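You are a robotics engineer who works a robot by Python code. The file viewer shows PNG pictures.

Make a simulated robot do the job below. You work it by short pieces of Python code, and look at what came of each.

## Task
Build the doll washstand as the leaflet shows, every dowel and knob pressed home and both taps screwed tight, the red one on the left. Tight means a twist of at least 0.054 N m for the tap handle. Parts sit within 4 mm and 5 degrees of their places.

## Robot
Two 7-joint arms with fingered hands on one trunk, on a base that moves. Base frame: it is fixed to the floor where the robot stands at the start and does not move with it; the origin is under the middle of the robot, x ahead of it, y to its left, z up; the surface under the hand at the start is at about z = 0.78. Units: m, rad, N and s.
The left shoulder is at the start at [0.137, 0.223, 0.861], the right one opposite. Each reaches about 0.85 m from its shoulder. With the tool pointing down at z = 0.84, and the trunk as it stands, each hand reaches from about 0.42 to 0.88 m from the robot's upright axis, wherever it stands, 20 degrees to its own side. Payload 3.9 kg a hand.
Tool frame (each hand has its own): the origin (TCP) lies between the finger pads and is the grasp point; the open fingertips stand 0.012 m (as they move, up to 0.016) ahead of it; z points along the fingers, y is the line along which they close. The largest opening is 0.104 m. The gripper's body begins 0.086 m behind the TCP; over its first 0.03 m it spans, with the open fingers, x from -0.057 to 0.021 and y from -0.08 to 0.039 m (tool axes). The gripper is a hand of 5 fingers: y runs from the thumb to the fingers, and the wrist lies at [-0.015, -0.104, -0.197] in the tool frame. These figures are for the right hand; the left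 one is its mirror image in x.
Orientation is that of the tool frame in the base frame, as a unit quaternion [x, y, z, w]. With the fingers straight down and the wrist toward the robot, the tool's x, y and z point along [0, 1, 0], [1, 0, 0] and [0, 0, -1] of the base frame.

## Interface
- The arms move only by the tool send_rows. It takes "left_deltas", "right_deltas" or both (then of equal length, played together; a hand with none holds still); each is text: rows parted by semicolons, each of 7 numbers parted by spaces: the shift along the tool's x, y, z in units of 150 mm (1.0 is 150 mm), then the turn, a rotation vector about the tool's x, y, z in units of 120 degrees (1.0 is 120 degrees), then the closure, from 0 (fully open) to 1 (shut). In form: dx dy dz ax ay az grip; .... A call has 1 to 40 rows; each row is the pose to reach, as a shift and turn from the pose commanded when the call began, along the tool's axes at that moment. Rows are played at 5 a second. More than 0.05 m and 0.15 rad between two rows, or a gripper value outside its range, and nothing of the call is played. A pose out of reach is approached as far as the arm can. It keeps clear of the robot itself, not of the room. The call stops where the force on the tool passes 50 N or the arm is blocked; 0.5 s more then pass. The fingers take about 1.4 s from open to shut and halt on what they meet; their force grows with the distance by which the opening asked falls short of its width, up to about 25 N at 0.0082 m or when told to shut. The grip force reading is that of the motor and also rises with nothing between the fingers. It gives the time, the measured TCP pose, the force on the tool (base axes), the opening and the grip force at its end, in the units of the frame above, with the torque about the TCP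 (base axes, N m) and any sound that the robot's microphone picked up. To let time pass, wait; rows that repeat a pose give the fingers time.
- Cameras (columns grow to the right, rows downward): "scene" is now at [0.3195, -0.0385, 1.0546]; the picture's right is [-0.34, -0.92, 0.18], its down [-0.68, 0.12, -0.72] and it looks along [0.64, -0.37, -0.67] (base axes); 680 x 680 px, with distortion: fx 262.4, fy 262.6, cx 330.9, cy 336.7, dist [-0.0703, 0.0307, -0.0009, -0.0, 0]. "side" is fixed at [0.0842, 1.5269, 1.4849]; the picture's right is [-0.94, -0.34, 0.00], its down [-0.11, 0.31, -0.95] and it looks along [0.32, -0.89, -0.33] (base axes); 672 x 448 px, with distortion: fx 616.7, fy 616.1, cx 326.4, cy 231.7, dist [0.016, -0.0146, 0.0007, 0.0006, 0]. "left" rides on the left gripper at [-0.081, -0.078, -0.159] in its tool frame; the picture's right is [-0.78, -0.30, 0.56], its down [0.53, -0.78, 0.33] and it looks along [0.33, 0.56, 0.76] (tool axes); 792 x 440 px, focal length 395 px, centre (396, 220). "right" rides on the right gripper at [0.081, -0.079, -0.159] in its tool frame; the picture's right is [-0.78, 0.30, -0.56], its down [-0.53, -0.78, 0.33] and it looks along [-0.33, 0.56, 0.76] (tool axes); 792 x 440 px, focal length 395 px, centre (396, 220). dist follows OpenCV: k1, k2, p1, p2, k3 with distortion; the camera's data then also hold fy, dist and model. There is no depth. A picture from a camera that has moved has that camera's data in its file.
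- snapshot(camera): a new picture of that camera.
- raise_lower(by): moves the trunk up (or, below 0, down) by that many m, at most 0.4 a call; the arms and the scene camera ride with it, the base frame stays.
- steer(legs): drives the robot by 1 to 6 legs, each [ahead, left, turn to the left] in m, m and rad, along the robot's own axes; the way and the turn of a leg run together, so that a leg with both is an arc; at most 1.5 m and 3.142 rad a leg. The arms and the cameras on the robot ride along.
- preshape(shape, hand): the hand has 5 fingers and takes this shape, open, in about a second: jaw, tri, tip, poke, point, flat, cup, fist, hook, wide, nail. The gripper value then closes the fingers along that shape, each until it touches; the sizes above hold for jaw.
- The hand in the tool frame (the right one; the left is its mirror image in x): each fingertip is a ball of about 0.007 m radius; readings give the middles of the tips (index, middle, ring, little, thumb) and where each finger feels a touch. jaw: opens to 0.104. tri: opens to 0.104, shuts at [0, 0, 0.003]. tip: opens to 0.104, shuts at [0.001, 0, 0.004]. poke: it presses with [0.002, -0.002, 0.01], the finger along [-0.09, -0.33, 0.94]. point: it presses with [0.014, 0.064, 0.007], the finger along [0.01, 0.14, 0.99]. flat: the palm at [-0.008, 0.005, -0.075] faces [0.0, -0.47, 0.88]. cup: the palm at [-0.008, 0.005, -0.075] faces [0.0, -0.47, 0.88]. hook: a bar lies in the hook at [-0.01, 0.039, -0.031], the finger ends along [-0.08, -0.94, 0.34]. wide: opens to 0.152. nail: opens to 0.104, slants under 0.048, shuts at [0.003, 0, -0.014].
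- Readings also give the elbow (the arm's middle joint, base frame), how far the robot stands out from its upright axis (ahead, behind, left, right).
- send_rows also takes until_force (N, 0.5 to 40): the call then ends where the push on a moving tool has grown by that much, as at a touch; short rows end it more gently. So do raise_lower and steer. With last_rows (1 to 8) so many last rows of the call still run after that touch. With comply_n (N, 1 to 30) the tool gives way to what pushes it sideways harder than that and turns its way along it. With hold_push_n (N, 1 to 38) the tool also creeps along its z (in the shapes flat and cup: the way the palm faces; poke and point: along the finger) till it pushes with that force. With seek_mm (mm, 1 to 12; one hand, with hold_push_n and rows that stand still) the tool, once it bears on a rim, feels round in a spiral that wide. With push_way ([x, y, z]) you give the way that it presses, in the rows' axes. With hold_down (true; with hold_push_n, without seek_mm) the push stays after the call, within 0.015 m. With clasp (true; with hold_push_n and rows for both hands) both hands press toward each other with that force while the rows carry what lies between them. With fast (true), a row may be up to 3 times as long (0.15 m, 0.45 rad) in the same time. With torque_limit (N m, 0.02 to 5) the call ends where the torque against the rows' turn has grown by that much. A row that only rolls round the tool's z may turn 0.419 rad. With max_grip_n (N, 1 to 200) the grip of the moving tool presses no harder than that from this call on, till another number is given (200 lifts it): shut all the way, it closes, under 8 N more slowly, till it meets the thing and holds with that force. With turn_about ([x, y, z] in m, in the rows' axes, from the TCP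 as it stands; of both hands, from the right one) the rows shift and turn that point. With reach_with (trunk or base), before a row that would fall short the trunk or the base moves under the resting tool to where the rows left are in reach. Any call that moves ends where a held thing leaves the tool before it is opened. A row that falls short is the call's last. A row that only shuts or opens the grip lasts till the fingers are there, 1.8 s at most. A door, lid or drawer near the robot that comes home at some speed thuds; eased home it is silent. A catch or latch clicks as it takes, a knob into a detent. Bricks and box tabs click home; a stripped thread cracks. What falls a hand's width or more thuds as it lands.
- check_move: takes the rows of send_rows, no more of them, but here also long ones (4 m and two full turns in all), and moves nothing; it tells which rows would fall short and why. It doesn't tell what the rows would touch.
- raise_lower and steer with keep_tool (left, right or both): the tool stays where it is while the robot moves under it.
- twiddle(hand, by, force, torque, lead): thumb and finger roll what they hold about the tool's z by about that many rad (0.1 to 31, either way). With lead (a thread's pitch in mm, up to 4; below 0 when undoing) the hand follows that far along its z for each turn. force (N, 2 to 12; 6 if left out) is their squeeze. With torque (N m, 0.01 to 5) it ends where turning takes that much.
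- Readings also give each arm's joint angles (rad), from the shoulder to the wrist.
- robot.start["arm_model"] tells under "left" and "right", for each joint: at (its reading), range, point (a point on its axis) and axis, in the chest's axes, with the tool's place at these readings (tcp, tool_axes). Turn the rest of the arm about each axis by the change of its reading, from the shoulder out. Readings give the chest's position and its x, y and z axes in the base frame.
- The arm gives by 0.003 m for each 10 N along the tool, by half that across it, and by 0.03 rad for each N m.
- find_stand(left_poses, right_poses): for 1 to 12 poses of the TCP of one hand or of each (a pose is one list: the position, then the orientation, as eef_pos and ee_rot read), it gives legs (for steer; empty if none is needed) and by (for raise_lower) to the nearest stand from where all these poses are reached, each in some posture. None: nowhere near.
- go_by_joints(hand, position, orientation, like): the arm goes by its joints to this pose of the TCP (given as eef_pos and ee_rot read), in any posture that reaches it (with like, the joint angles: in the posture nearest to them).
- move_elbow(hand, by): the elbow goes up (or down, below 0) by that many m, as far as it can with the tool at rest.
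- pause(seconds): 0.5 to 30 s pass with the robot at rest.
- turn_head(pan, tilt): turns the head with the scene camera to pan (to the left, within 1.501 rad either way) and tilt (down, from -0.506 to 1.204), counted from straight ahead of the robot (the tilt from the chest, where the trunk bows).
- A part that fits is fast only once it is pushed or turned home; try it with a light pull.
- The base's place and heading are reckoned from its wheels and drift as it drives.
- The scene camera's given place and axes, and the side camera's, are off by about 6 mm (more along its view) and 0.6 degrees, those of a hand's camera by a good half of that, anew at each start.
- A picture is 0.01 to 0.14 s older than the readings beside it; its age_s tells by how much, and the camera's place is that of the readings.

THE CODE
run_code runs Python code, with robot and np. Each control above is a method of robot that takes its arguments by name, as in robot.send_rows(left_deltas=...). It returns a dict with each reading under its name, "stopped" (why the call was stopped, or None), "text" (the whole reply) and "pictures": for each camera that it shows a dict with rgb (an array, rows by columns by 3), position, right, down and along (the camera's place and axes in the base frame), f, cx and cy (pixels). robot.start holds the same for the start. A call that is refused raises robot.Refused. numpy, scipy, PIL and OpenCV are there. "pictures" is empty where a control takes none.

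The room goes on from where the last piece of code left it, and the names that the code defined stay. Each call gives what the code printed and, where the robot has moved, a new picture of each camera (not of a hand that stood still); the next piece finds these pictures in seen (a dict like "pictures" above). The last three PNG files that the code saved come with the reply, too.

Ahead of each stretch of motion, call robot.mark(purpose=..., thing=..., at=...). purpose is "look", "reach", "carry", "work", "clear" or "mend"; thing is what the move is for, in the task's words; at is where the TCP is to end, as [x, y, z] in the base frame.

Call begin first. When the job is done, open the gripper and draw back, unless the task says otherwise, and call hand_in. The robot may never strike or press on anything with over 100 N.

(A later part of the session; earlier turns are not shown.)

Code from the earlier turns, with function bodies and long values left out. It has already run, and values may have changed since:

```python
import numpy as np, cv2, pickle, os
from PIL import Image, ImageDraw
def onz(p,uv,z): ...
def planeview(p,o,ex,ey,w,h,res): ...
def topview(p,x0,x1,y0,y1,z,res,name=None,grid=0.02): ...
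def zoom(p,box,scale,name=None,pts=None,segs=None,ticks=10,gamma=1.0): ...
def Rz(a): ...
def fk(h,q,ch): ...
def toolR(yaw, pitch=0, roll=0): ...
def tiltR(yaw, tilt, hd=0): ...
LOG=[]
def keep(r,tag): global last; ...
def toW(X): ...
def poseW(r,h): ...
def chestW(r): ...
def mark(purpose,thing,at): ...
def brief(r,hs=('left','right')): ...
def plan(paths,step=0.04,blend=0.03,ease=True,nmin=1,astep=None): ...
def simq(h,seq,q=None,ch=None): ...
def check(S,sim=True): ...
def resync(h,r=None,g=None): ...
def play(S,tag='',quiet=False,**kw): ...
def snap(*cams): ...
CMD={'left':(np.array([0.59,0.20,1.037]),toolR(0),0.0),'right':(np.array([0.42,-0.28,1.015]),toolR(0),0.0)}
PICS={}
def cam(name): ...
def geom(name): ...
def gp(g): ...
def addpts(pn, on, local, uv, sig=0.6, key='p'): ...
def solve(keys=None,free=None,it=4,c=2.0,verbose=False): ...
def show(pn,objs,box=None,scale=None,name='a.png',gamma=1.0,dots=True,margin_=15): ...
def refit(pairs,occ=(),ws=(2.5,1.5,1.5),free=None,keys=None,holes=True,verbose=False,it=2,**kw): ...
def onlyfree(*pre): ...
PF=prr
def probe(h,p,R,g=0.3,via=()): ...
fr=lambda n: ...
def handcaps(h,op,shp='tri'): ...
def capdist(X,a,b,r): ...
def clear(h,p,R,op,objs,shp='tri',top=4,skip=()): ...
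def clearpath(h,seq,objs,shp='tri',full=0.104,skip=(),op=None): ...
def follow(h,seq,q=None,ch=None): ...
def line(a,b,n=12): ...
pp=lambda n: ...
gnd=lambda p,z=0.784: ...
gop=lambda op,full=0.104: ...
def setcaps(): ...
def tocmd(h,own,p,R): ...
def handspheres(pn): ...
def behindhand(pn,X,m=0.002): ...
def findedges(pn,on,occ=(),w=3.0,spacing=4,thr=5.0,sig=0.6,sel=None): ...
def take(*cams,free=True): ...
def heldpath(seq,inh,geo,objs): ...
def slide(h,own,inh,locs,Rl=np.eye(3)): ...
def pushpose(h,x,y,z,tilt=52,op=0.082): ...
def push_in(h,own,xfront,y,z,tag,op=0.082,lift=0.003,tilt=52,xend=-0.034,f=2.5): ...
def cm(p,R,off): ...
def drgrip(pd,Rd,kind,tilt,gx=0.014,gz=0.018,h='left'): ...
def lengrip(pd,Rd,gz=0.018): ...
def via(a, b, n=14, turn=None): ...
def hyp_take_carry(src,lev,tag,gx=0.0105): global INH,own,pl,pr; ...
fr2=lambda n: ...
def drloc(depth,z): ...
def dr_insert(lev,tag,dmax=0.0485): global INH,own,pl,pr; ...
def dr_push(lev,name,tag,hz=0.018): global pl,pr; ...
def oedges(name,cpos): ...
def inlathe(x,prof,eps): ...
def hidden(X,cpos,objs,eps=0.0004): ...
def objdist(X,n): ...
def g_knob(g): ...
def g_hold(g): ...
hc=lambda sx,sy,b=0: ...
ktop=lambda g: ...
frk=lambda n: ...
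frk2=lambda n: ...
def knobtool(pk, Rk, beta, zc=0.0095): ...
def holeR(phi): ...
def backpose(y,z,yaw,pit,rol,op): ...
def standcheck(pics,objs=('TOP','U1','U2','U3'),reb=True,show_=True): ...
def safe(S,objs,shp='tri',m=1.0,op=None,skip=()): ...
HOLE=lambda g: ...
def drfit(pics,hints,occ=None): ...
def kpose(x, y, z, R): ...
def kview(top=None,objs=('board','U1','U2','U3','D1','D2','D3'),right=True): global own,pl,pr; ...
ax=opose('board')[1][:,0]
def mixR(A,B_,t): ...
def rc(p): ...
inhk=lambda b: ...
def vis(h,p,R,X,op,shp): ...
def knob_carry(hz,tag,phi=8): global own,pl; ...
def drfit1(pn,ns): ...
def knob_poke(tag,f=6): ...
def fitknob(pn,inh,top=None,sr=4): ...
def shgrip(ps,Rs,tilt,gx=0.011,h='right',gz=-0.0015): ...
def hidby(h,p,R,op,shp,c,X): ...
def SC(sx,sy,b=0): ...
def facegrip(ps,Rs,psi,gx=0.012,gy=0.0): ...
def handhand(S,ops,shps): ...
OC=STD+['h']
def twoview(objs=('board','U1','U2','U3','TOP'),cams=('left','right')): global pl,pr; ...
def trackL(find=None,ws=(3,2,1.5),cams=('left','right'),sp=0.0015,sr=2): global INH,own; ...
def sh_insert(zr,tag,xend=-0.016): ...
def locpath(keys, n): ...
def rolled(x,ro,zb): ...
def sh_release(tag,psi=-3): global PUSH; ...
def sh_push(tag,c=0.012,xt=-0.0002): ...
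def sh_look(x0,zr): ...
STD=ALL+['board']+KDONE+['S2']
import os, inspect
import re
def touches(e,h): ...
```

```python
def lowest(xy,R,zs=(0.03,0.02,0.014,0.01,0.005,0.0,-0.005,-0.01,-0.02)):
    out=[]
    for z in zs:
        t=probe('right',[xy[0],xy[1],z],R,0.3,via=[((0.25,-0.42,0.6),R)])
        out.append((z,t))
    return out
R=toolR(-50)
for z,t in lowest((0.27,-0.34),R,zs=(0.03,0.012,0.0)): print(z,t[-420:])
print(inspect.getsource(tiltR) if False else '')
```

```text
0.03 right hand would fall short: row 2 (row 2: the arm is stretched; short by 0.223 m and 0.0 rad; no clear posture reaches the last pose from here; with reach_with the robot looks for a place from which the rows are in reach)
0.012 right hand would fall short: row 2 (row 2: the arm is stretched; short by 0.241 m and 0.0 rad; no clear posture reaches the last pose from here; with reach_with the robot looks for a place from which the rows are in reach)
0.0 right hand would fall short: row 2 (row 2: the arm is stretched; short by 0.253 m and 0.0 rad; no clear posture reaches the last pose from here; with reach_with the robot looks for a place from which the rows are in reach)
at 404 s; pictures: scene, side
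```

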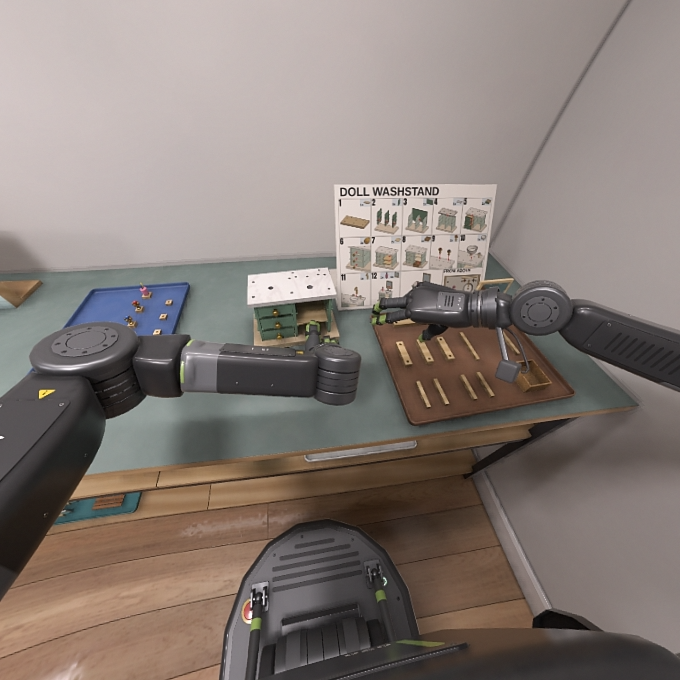

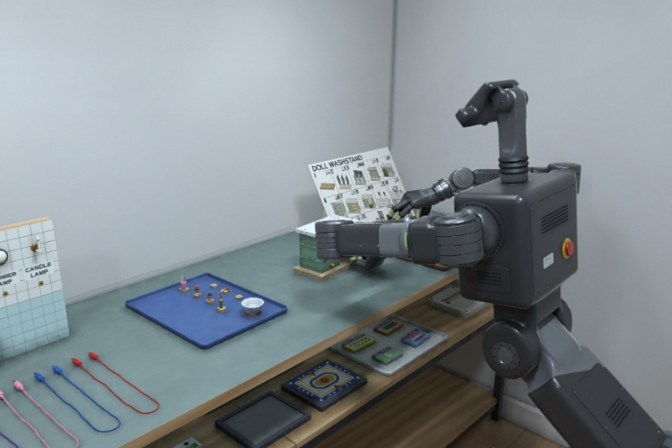

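```python
def tipview(pn,h,i,tips=None,half=0.022,sc=16,name='a.png'):
    d=PICS[pn]; p,R,op,shp=d['hands'][h]; c=cam(pn)
    if tips is None:
        e=min((e for e in LOG if h+'_fingertips' in e),key=lambda e:np.linalg.norm(poseW(e,h)[0]-p)+abs(max(0,e[h+'_fingertips'][0][1]-e[h+'_fingertips'][4][1]-0.014)-op)); tips=np.array(e[h+'_fingertips'])
    X=p+R@tips[i]; v=R.T@(X-c['position']); dist=np.linalg.norm(v); v/=dist
    print(pn,h,i,'tip',tips[i],'view dir (tool)',np.round(v,2),'dist %.3f'%dist,'op %.3f'%op,shp)
    # view normal to the line of sight, tool z down
    ez=np.array([0,0,1.])-v*v[2]; ez/=np.linalg.norm(ez); ex=np.cross(ez,v)
    res=0.001/sc; im=planeview(c,X-R@ex*half-R@ez*half,R@ex,R@ez,2*half,2*half,res)
    im=(255*(im/255.)**0.7).astype(np.uint8); I=Image.fromarray(im); dr=ImageDraw.Draw(I,'RGBA'); m=half/res
    for k in range(-20,21,5):
        dr.line([(m+k*sc,0),(m+k*sc,2*m)],fill=(255,255,0,50)); dr.line([(0,m+k*sc),(2*m,m+k*sc)],fill=(255,255,0,50))
    for a,col in ((0,'red'),(1,'lime'),(2,'blue')):
        e_=np.eye(3)[a]*10*sc; dr.line([(m,m),(m+e_@ex,m+e_@ez)],fill=col)
    dr.text((4,4),'%s %s %d'%(pn,h,i),fill='yellow'); return I
ims=[tipview('L179','right',0),tipview('L181','right',0),tipview('L183','right',0),tipview('R180','left',0),tipview('R180','left',1),tipview('R180','left',4)]
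w=ims[0].width
S_=Image.new('RGB',(3*w,2*w))
for k,I in enumerate(ims): S_.paste(I,((k%3)*w,(k//3)*w))
S_.save('a.png')
```

```text
L179 right 0 tip [0.0073 0.0377 0.0041] view dir (tool) [-0.79 -0.53  0.32] dist 0.221 op 0.060 tri
L181 right 0 tip [0.0094 0.0368 0.0028] view dir (tool) [-0.77 -0.37  0.51] dist 0.198 op 0.058 tri
L183 right 0 tip [0.0092 0.0544 0.0037] view dir (tool) [-0.8  -0.29  0.53] dist 0.193 op 0.095 tri
R180 left 0 tip [-0.008   0.0222  0.0037] view dir (tool) [-0.49  0.87 -0.07] dist 0.214 op 0.030 tri
R180 left 1 tip [0.0094 0.0206 0.0033] view dir (tool) [-0.42  0.9  -0.07] dist 0.205 op 0.030 tri
R180 left 4 tip [-0.0002 -0.0221  0.0027] view dir (tool) [-0.56  0.82 -0.09] dist 0.172 op 0.030 tri
at 404 s; pictures: none, as the robot has not moved
```

View /tmp/a.png

```text
The path /tmp/a.png does not exist. Please provide a valid path.
```

```python
S_.resize((1584,1056),Image.LANCZOS).save('tips1.png'); print(os.getcwd())
```

```text
/workdir/runs/start0
at 404 s; pictures: tips1.png
```

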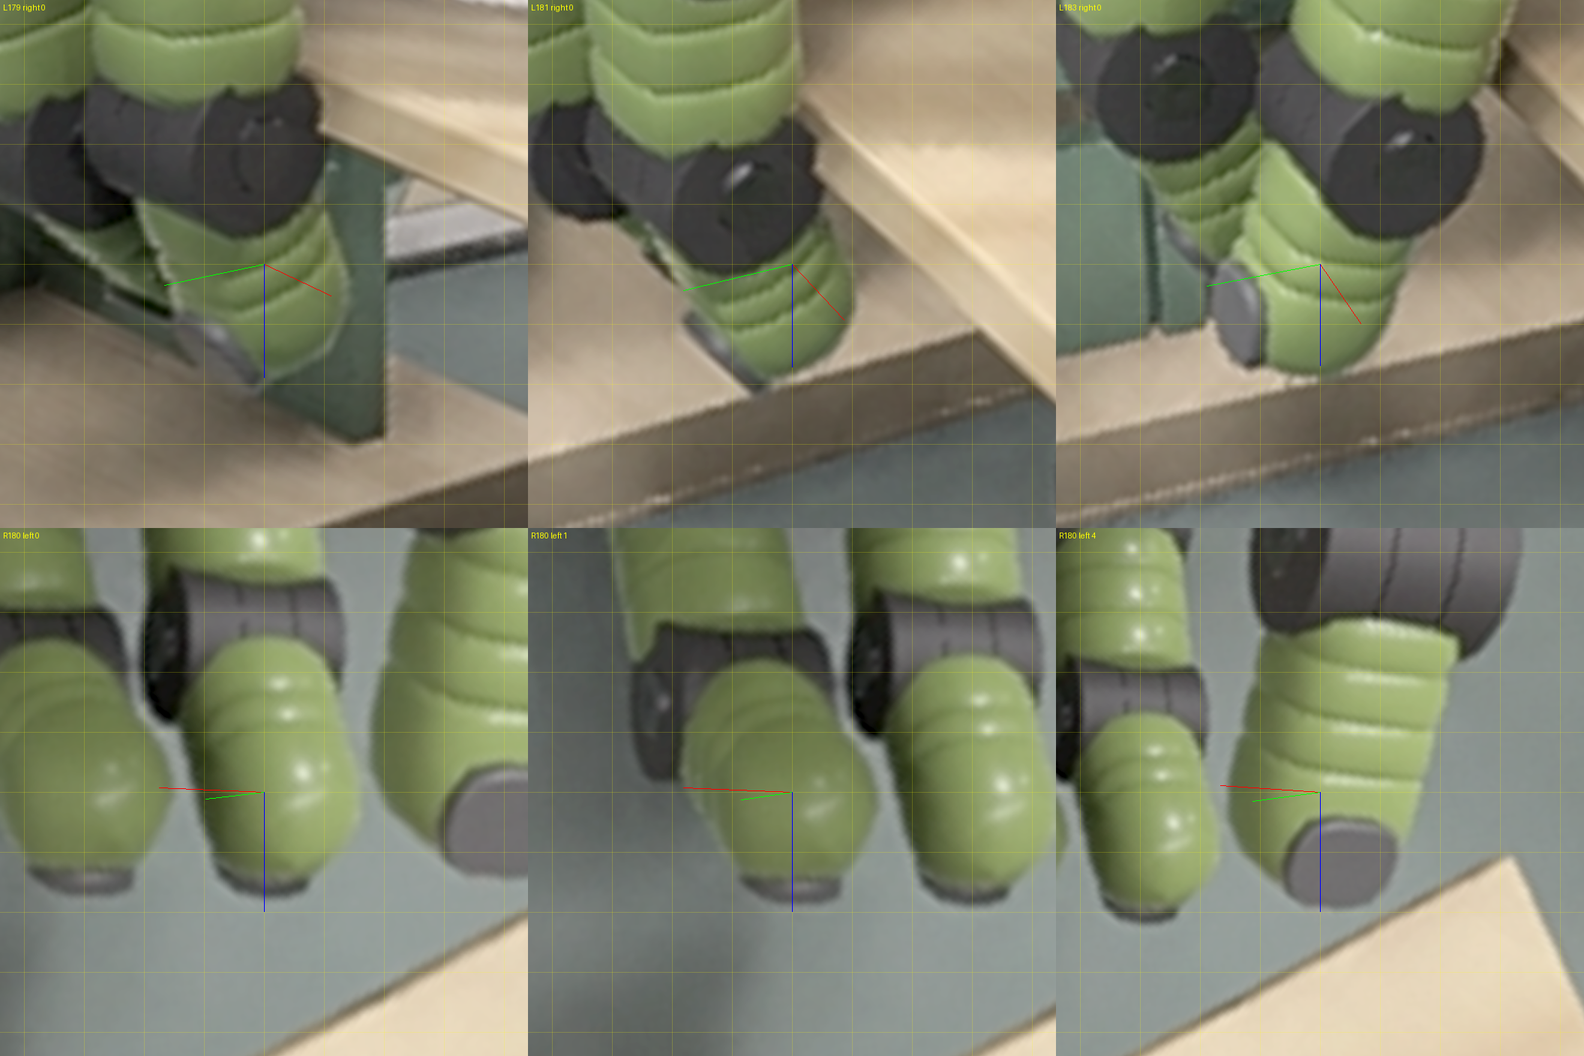

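```python
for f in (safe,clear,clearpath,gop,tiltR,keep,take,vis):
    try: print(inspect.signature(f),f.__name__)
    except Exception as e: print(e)
print(STD, OC)
print([ (e['tag'],e['robot x, y, heading']) for e in LOG[:3]])
sc=snap('scene')['scene']
topview(sc,-0.1,0.5,-0.75,0.4,0.0,0.001,'tv0.png',grid=0.05)
topview(sc,-0.1,0.5,-0.4,0.4,0.2,0.001,'tv1.png',grid=0.05)
topview(cam(PF),-1.2,0.35,-0.8,0.2,0.0,0.0012,'tv2.png',grid=0.1)
```

```text
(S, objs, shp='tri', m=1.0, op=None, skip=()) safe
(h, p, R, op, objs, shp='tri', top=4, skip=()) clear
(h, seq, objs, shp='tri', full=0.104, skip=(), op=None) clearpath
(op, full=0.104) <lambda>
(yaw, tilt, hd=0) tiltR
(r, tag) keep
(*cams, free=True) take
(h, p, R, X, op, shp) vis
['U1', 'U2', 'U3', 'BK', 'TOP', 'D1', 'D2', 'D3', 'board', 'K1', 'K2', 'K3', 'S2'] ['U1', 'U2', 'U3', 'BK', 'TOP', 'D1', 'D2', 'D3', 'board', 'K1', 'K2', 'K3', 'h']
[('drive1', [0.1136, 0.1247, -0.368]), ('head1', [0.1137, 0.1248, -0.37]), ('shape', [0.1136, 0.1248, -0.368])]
at 404 s; pictures: tv0.png, tv1.png, tv2.png
```

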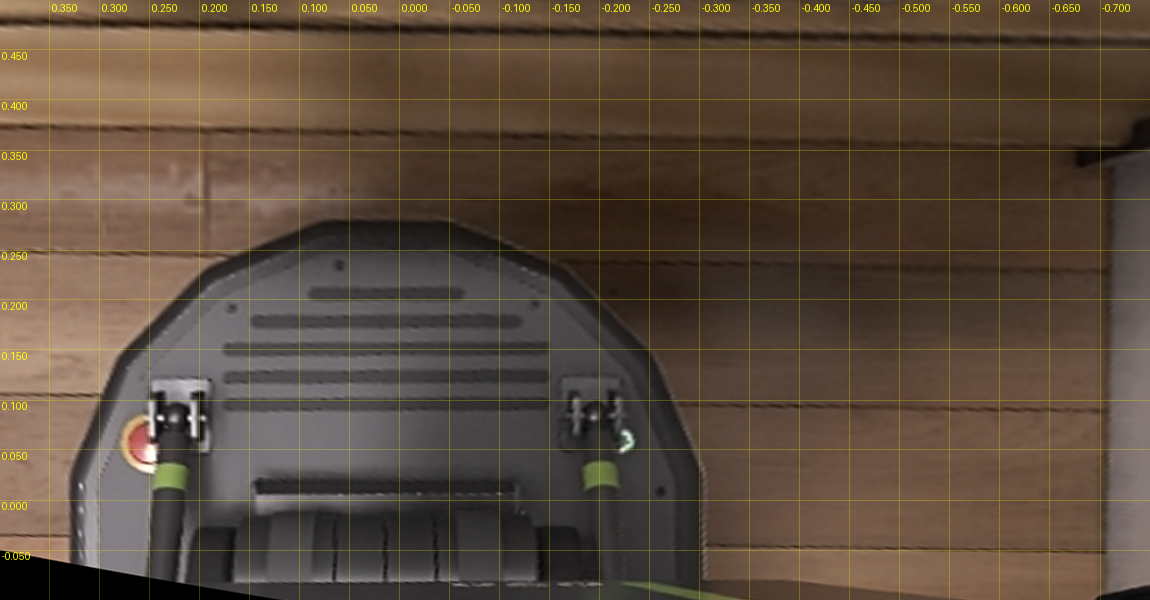

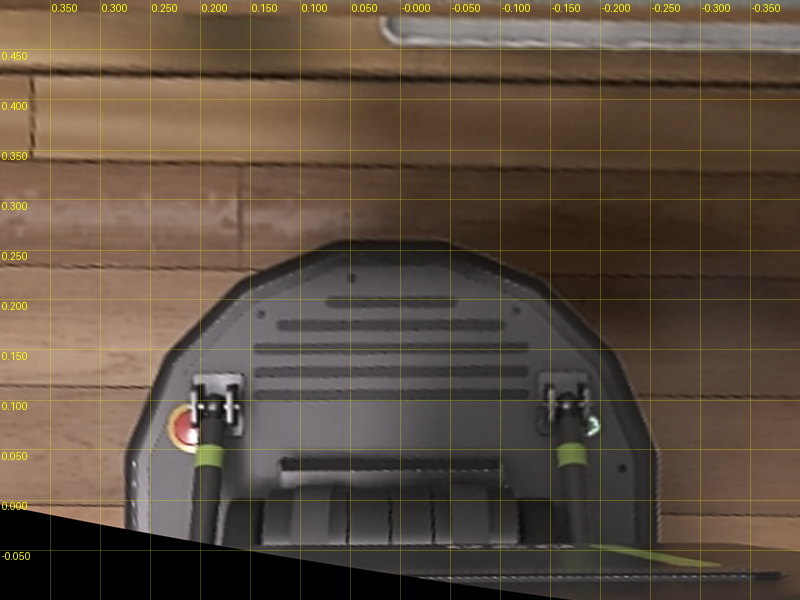

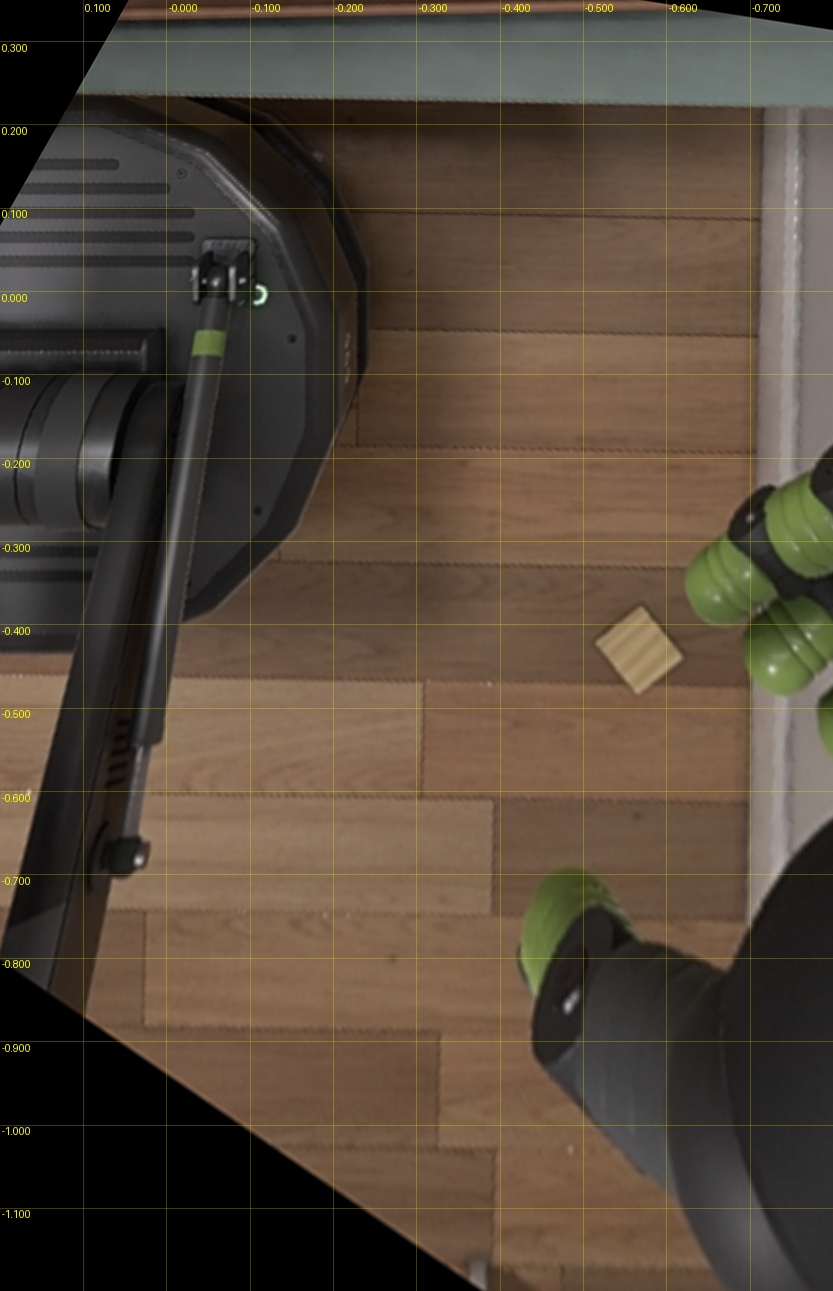

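```python
pL,RL,_=CMD['left']; pR_,RR_,gR=CMD['right']
tL=pL-ax*0.075+np.array([0,0,0.035])
tR=np.array([0.43,-0.26,0.93])
S=plan({'left':[(pL-ax*0.035,RL,1.0),(tL,RL,0.73)],'right':[(tR,tiltR(80,25,10),gR)]},step=0.03,blend=0.012)
ok=check(S); print(safe(S,STD+['bs','mr','table'],m=0.0))
for h in S:
    p,R,g=S[h][-1]; seq=[(p-np.array([d,0,0]),R,g) for d in np.linspace(0,0.42,15)]
    print(h,clearpath(h,seq,['bs','mr','table']))
```

```text
left 4 rows; sim err 0.0000 margin 0.21 elbow zmin 0.99 q end [ 1.53  0.07 -1.71  1.96  0.45 -1.8  -1.32] elb [0.37 0.22 1.  ]
right 4 rows; sim err 0.0002 margin 0.36 elbow zmin 1.04 q end [ 1.5   1.48 -1.21  2.16  1.96 -0.88 -0.96] elb [ 0.1  -0.55  1.06]
every row is in reach
left clear [(9.1, 'table', 'm3', 0), (9.1, 'table', 'm3', 1), (11.4, 'table', 'm3', 2)]
right clear [(81.5, 'table', 'thumb', 0), (84.7, 'table', 'thumb', 1), (90.9, 'table', 'thumb', 2)]
left 4 rows; sim err 0.0000 margin 0.21 elbow zmin 0.99 q end [ 1.53  0.07 -1.71  1.96  0.45 -1.8  -1.32] elb [0.37 0.22 1.  ]
right 4 rows; sim err 0.0002 margin 0.36 elbow zmin 1.04 q end [ 1.5   1.48 -1.21  2.16  1.96 -0.88 -0.96] elb [ 0.1  -0.55  1.06]
every row is in reach
True
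left [(37.8, 'table', 'm3', 0), (37.8, 'table', 'm3', 1), (37.8, 'table', 'm3', 2)]
right [(127.1, 'table', 'thumb', 0), (127.1, 'table', 'thumb', 1), (127.1, 'table', 'thumb', 2)]
at 404 s; pictures: scene, side
```

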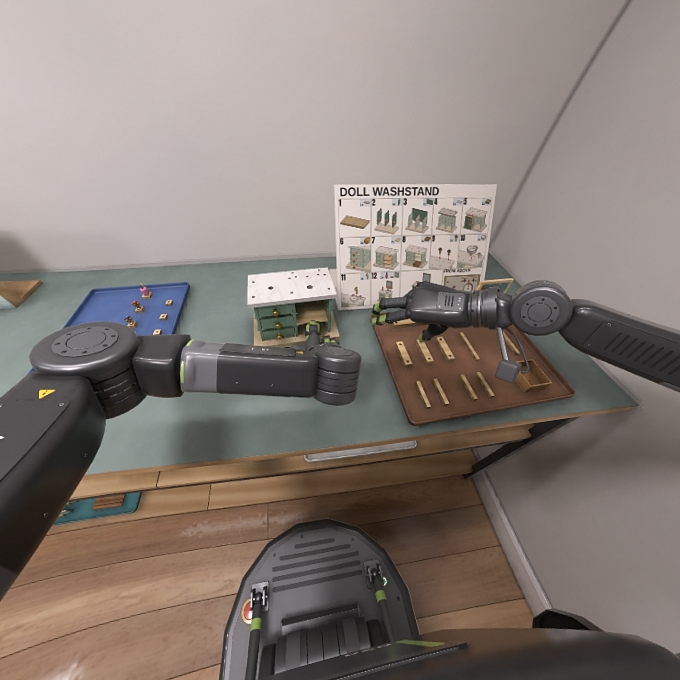

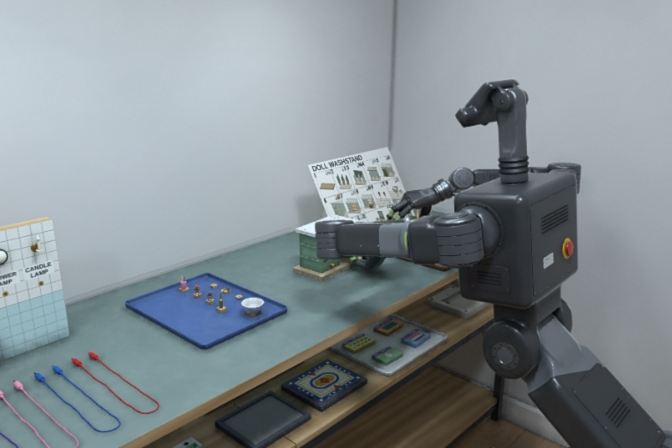

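```python
p,R,g=CMD['right']; cl=clearpath('right',[(p-np.array([d,0,0]),R,g) for d in np.linspace(0,0.42,30)],['bs','mr','table']); print(cl)
S=plan({'left':[(pL-ax*0.035,RL,1.0),(tL,RL,0.73)]},step=0.025,blend=0.012)
mark('clear','shelf',tL)
r=play(S,'s2 out')
if r['stopped'] is None and cl[0][0]>15:
    mark('mend','shelf on the floor',CMD['right'][0]-np.array([0.42,0,0]))
    r=keep(robot.steer(legs=[[-0.42,0,0]]),'drive back'); brief(r); print(r['robot x, y, heading'],toW([*r['robot x, y, heading'][:2],0]),r['stands out'])
    for h in ('left','right'): resync(h,r)
```

```text
[(75.1, 'table', 'thumb', 0), (75.1, 'table', 'thumb', 1), (75.1, 'table', 'thumb', 2)]
t=405.7 stopped=None
  left [ 0.4885 -0.0543  0.8697] yaw 16.89 z [ 1.     -0.0045  0.0087] F [-0.8  0.3  1.3] M [0.01 0.   0.01] open 0.0281 gf 0.1 
     q [1.525, 0.061, -1.707, 1.963, 0.44, -1.812, -1.311] elb [0.376 0.223 0.996]
  | left joints allow a turn about the tool's z of: [1.047, -3.84]
  meas-cmd left [-0.2  0.2  0.7] [-0.06 -0.19  0.16]
t=408.1 stopped=None
  left [ 0.0682 -0.0539  0.8706] yaw 15.80 z [ 0.9999 -0.0026  0.0106] F [ 0.1  0.3 -0.7] M [-0.01 -0.    0.01] open 0.0294 gf 0.0 
     q [1.525, 0.063, -1.707, 1.963, 0.44, -1.812, -1.311] elb [-0.043  0.222  0.999]
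  right [ 0.0657 -0.216   0.8917] yaw 72.07 z [ 0.4535  0.2117 -0.8657] F [0.4 0.1 0.6] M [ 0.01 -0.01 -0.02] open 0.0961 gf 0.1 
     q [1.379, 1.354, -1.3, 2.087, 1.833, -0.506, -0.806] elb [-0.28  -0.541  1.038]
[-0.2754, 0.2772, -0.369] [-0.4179  0.0003  0.    ] [0.52, 0.422, 0.288, 0.611]
at 408 s; pictures: scene, right, left, side
```

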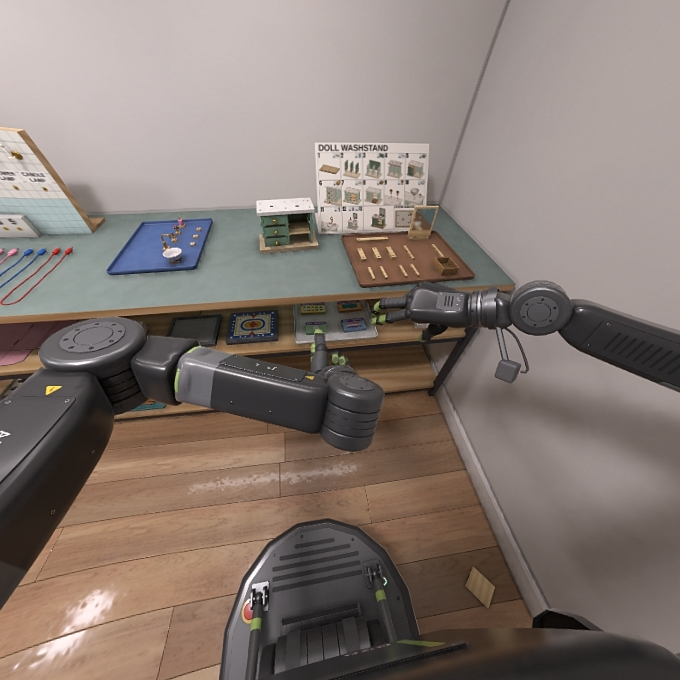

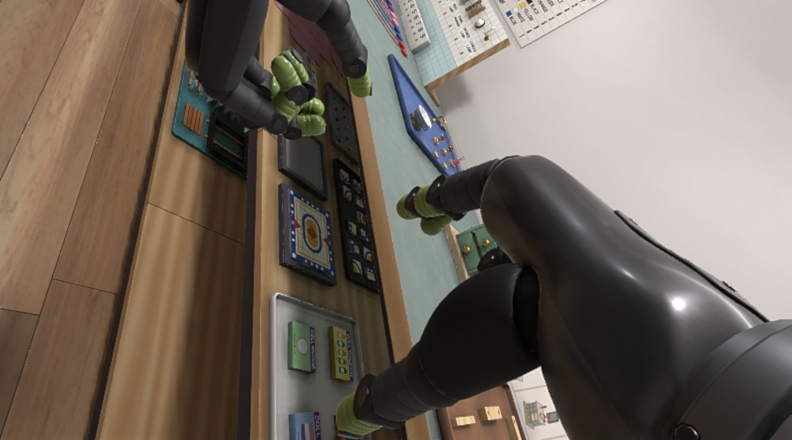

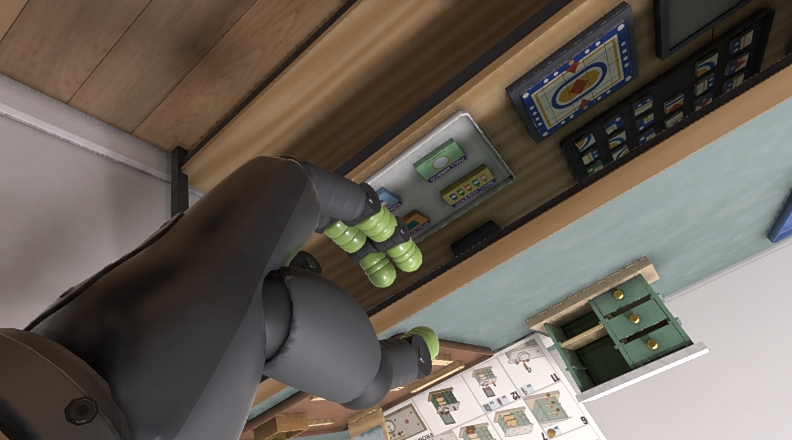

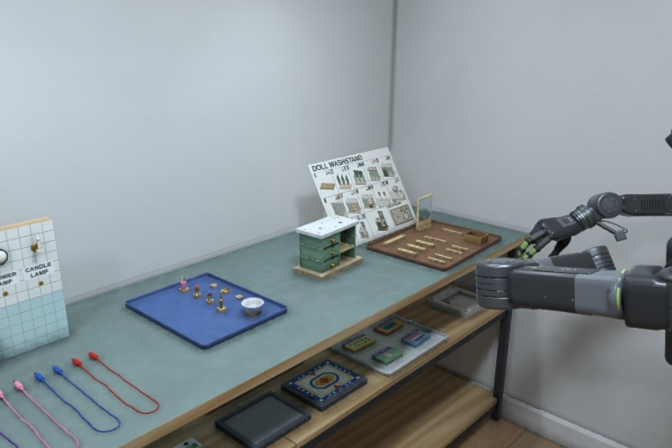

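```python
sc=snap('scene')['scene']
topview(sc,-0.56,-0.28,-0.76,-0.44,0.004,0.0004,'tv0.png',grid=0.02)
mark('mend','shelf on the floor',CMD['right'][0]-np.array([0,0,0.186]))
r=keep(robot.raise_lower(by=-0.186),'trunk down'); brief(r); print(r['trunk travel left (down, up)'],chestW(r),r['stands out'])
for h in ('left','right'): resync(h,r)
ch=chestW(r); p_,R_,pts,_=fk('right',np.array(r['right_joint angles']),ch); print(p_,pts)
```

```text
t=411.0 stopped=None
  left [ 0.0689 -0.0545  0.6848] yaw 55.51 z [ 1.     -0.0057  0.0032] F [ 0.1  0.  -0.1] M [ 0.01 -0.01  0.01] open 0.0294 gf 0.1 
     q [2.168, -0.115, -1.73, 2.206, 0.806, -2.021, -0.941] elb [0.055 0.165 0.846]
  right [ 0.0664 -0.2139  0.7057] yaw 71.94 z [ 0.4518  0.2132 -0.8663] F [0.1 0.9 0.5] M [0.04 0.01 0.  ] open 0.0961 gf 0.1 
     q [1.121, 1.724, -0.564, 2.426, 1.988, -0.435, -0.754] elb [-0.273 -0.551  0.869]
[0.0, 0.391] (array([-0.2986, -0.0018,  0.8456]), array([[ 0.8586, -0.0018,  0.5127],
       [ 0.0026,  1.    , -0.0009],
       [-0.5127,  0.0021,  0.8586]])) [0.548, 0.466, 0.282, 0.623]
[ 0.0642 -0.214   0.7089] [[-0.2665 -0.1548  0.826 ]
 [-0.2664 -0.2243  0.8259]
 [-0.2746 -0.3215  0.8382]
 [-0.2735 -0.5499  0.8674]
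 [-0.1903 -0.497   0.8621]
 [-0.0431 -0.3543  0.8462]
 [-0.0135 -0.3157  0.8205]]
at 411 s; pictures: scene, right, left, side, tv0.png
```

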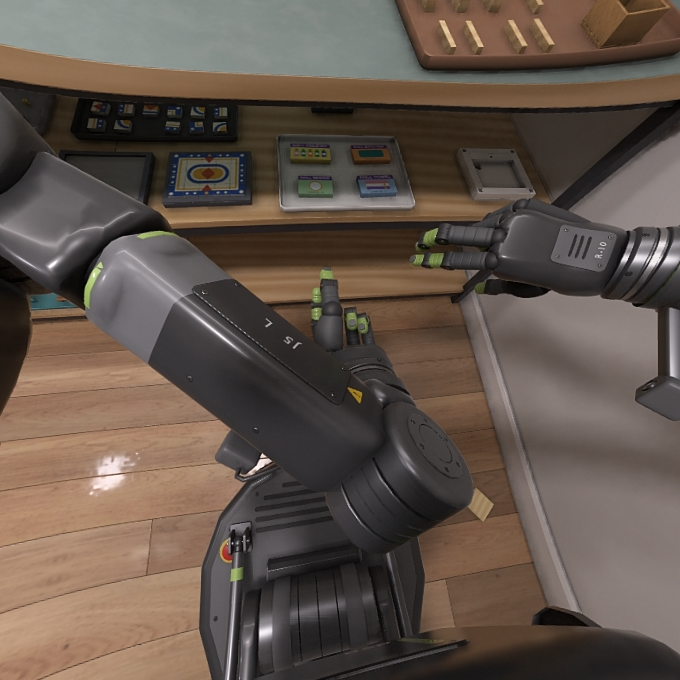

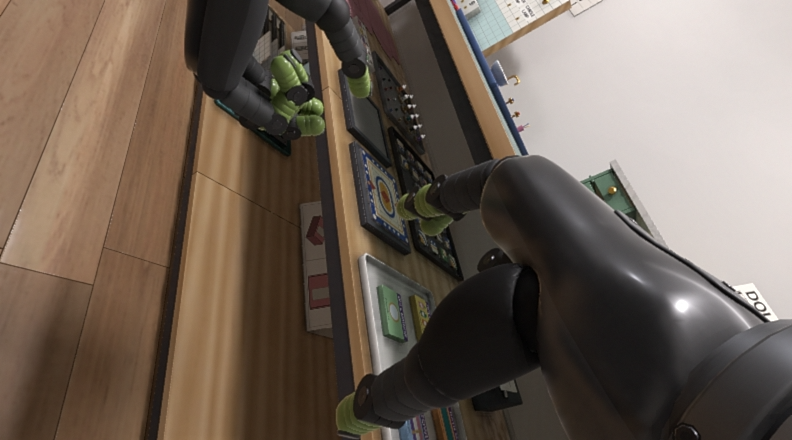

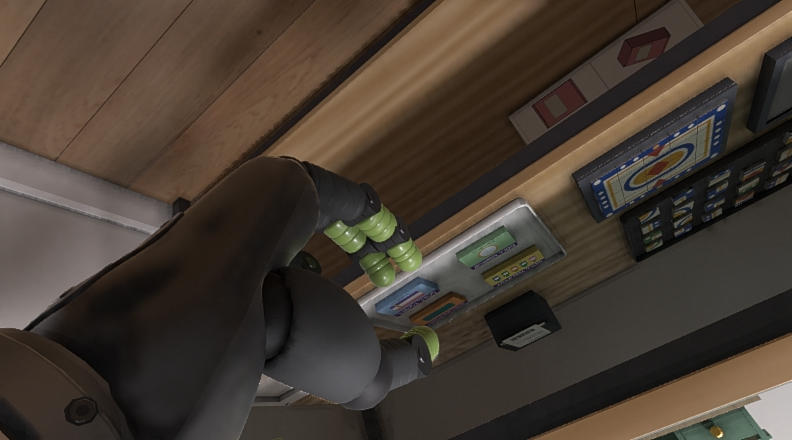

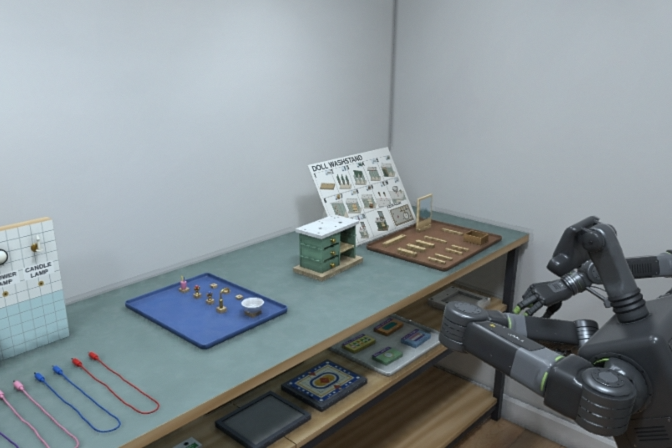

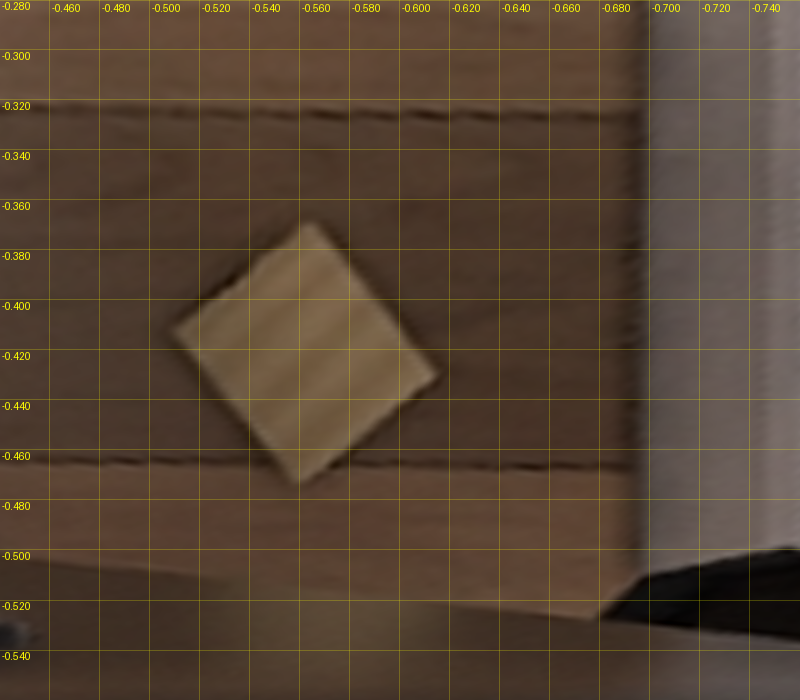

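```python
def baseW(r=None):
    r=r or last; x,y,hd=r['robot x, y, heading']; return toW([x,y,0]),np.degrees(hd)+21.35
def scoopR(yaw,th): return toolR(yaw,-th)
print(scoopR(90,28).round(2))
def scoop(fxy,yaw,th,z=0.007,op=0.018):
    # pose of the TCP for the finger middles at (fxy,z); yaw: heading of tool y
    R=scoopR(yaw,th); return np.array([fxy[0],fxy[1],z])-R@np.array([0,op/2+0.007,0.0037]),R
def torobot(p,R,c,hd):
    # a W pose as seen from a robot at (c,hd), re-expressed for the present stand
    c0,h0=baseW(); M=Rz(h0-hd); return c0+M@(p-np.array([c[0],c[1],0])),M@R
ch=chestW(last); q0=np.array(last['right_joint angles'])
def swing(pE,RE):
    c0,h0=baseW(); M=Rz(h0)
    p0,R0,_=CMD['right']
    return [(c0+M@np.array([0.46,-0.27,0.5]),mixR(R0,RE,0.3),0.4),(c0+M@np.array([0.33,-0.32,0.25]),mixR(R0,RE,0.8),0.8),(pE,RE,0.83)]
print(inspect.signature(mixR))
c=(-0.43,-0.16); hd=-32
P0=torobot(*scoop((-0.457,-0.518),129,28,z=0.08),c,hd)
P1=torobot(*scoop((-0.457,-0.518),129,28),c,hd)
P2=torobot(*scoop((-0.42,-0.575),100,28),c,hd)
P3=torobot(*scoop((-0.41,-0.622),90,28,z=0.005),c,hd)
S=plan({'right':swing(*P0)+[(*P1,0.83),(*P2,0.83),(*P3,0.83)]},step=0.045,blend=0.005)
check(S)
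for (p,R,g),(q,e,el,wr) in list(zip(S['right'],simq('right',S['right'])))[::2]: print(np.round(p-baseW()[0],3),np.round(q,2),'%.4f'%e,np.round(el-baseW()[0],2))
```

```text
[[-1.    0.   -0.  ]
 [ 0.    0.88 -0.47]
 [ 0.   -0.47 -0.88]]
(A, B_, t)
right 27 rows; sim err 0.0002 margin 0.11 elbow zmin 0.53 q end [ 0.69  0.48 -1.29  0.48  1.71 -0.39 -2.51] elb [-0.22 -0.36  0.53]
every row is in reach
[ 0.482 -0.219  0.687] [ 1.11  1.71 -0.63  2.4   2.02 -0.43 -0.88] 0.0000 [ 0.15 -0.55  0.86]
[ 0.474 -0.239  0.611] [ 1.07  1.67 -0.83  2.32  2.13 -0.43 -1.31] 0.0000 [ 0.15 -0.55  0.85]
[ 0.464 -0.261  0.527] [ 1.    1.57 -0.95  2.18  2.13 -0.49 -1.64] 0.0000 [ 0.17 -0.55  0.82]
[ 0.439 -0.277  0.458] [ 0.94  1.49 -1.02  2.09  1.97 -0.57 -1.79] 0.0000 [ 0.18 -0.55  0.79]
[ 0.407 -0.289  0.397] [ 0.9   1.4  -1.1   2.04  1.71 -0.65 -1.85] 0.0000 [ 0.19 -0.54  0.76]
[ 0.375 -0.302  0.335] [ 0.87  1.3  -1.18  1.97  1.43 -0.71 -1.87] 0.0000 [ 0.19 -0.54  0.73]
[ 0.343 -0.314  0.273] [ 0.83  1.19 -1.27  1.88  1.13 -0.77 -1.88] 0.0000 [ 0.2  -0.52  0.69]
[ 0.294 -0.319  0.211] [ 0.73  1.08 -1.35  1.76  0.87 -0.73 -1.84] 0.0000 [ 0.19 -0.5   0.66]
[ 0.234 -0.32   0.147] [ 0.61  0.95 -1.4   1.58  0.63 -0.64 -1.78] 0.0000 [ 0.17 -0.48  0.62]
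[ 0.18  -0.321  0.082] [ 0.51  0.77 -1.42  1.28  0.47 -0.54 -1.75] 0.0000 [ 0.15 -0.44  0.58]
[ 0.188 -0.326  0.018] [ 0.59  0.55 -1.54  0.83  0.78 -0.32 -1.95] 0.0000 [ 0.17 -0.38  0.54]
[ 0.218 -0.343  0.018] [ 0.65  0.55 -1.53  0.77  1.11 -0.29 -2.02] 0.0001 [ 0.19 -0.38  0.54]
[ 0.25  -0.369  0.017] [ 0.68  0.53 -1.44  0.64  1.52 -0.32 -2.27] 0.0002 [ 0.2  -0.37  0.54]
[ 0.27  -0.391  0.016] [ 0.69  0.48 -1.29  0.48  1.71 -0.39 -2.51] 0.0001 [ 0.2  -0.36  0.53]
at 411 s; pictures: scene, side
```

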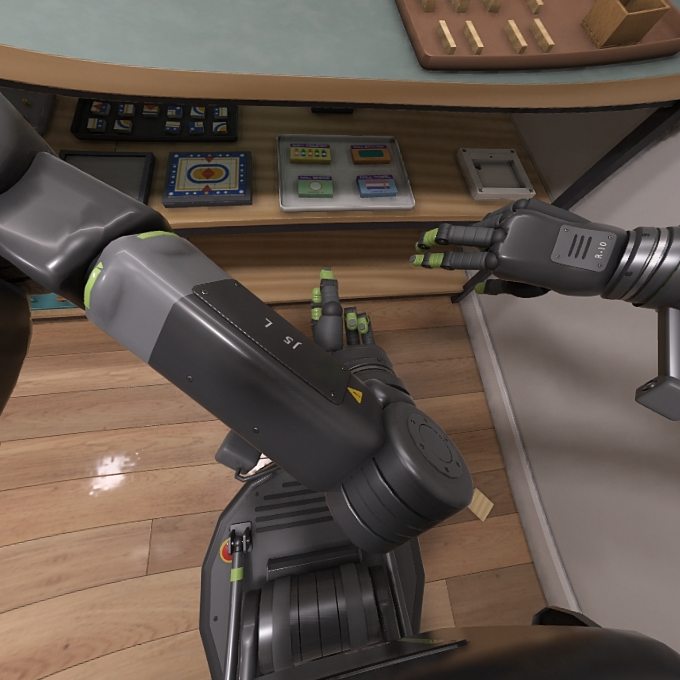

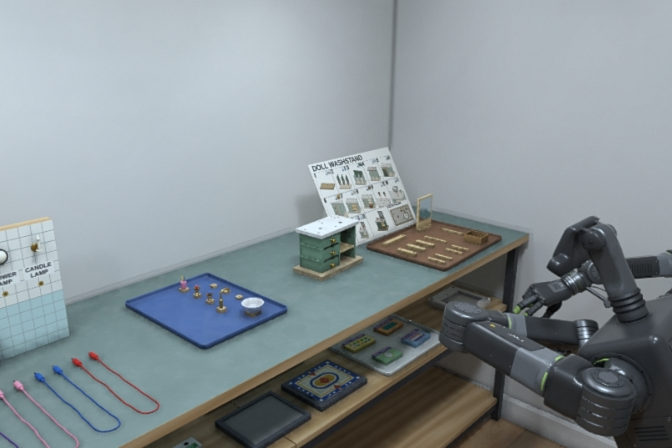

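```python
c=(-0.43,-0.162); hd=-32
P0=torobot(*scoop((-0.457,-0.518),129,28,z=0.07),c,hd)
S=plan({'right':swing(*P0)},step=0.045,blend=0.08)
if check(S):
    mark('mend','shelf on the floor',P0[0])
    r=play(S,'arm down')
    print(r['stands out'])
    if r['stopped'] is None:
        c0,h0=baseW(); th=np.radians(hd-h0); d=Rz(-h0)@(np.array([*c,0])-c0); leg=(Rz(-np.degrees(th)/2)@d)/np.sinc(th/2/np.pi)
        mark('mend','shelf on the floor',scoop((-0.457,-0.518),129,28,z=0.07)[0])
        r=keep(robot.steer(legs=[[float(leg[0]),float(leg[1]),float(th)]]),'drive wall'); brief(r); print(leg,baseW(),r['stands out'])
        for h in ('left','right'): resync(h,r)
```

```text
right 20 rows; sim err 0.0000 margin 0.11 elbow zmin 0.57 q end [ 0.51  0.76 -1.42  1.28  0.46 -0.54 -1.75] elb [-0.27 -0.44  0.57]
every row is in reach
t=415.9 stopped=None
  right [-0.2352 -0.323   0.0794] yaw 161.52 z [ 0.4406 -0.1513 -0.8848] F [ 0.  -0.3 -0.1] M [-0.04  0.02 -0.03] open 0.0209 gf 0.0 
     q [0.504, 0.764, -1.403, 1.281, 0.473, -0.541, -1.775] elb [-0.268 -0.438  0.576]
  | right joints allow a turn about the tool's z of: [2.269, -0.524]
  meas-cmd right [ 4.1 -3.8 -1.4] [-0.11  0.28  0.21]
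[0.548, 0.466, 0.282, 0.507]
t=418.2 stopped=None
  left [-0.0416 -0.4594  0.6829] yaw -0.83 z [ 0.8498 -0.527   0.0112] F [0.3 0.4 0.7] M [ 0.02  0.01 -0.03] open 0.0294 gf 0.1 
     q [2.168, -0.115, -1.737, 2.203, 0.798, -2.021, -0.941] elb [ 0.061 -0.267  0.839]
  right [-0.4434 -0.5291  0.0781] yaw 130.03 z [ 0.3018 -0.3645 -0.881 ] F [0.  0.5 0.2] M [-0.03 -0.01  0.  ] open 0.0209 gf 0.0 
     q [0.497, 0.766, -1.398, 1.283, 0.459, -0.541, -1.766] elb [-0.532 -0.606  0.578]
[ 0.0333 -0.1616  0.    ] (array([-0.4298, -0.1592,  0.    ]), np.float64(-31.13293403398341)) [0.548, 0.466, 0.282, 0.507]
at 418 s; pictures: scene, right, left, side
```

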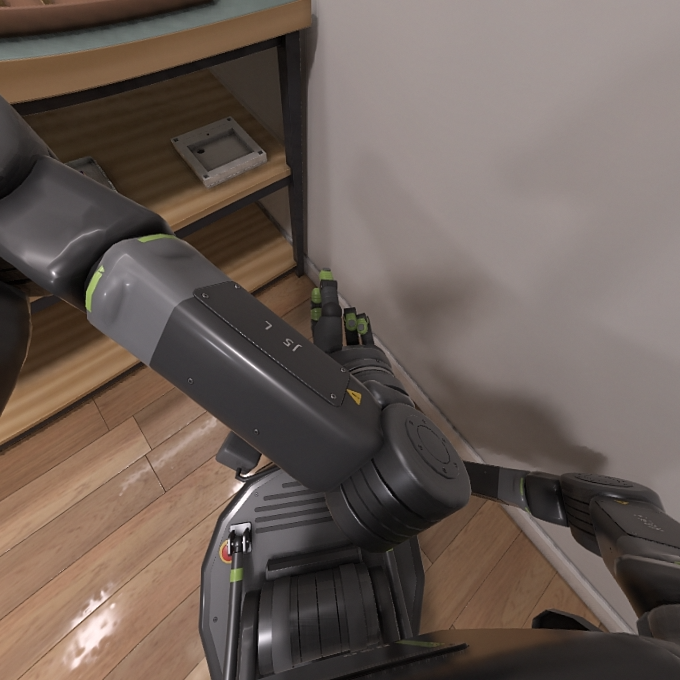

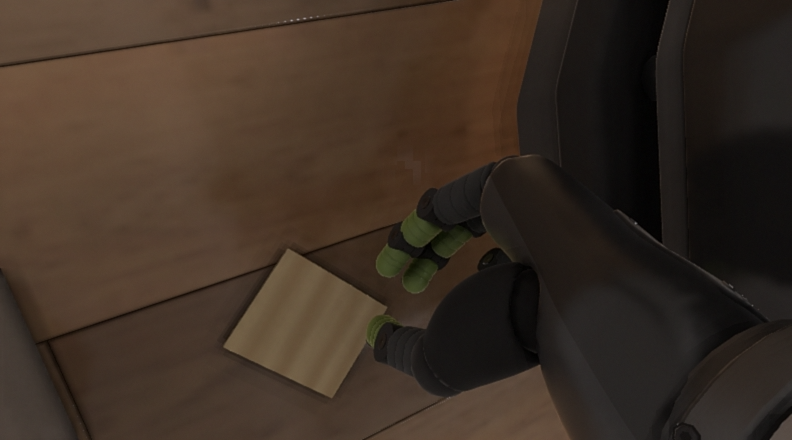

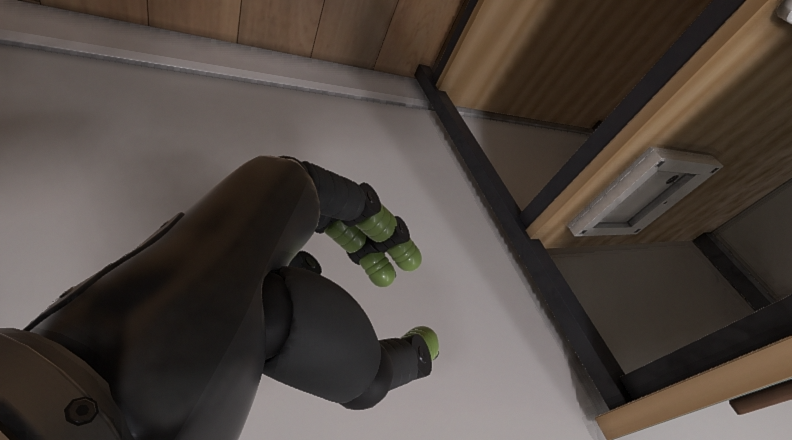

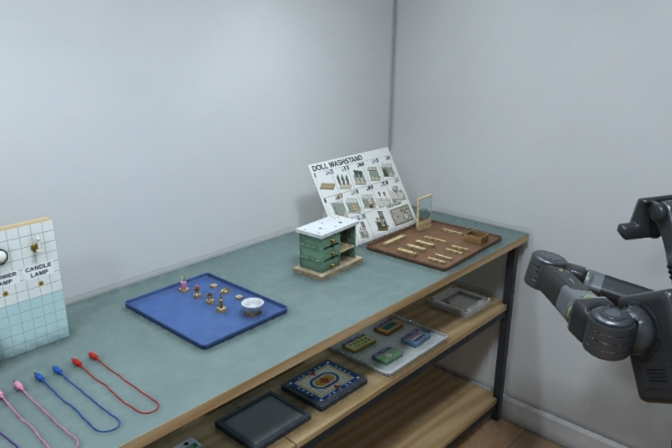

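```python
pr=take('right'); c_=cam(pr)
uv=np.array([[289,248.5],[387.5,306.5],[332,397.5],[223,347]])
X=onz(c_,uv,0.004); print(X, np.linalg.norm(X-np.roll(X,1,0),axis=1))
zoom(c_,(0,220,440,440),3.5,'z1.png',gamma=0.6,ticks=20)
topview(c_,-0.52,-0.30,-0.76,-0.48,0.0,0.0003,'tv0.png',grid=0.02)
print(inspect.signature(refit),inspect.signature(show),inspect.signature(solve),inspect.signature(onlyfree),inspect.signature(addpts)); print(geom('S2'))
```

```text
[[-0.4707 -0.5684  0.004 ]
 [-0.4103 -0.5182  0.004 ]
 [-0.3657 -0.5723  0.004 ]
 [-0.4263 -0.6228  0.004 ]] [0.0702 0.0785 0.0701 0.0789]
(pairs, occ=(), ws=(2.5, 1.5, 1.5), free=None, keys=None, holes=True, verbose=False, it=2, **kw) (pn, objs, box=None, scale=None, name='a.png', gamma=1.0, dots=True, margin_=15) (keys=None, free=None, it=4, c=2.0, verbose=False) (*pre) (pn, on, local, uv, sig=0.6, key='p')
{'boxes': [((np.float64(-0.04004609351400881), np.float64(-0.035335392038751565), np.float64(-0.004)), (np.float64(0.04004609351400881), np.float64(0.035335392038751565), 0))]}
at 418 s; pictures: z1.png, tv0.png
```

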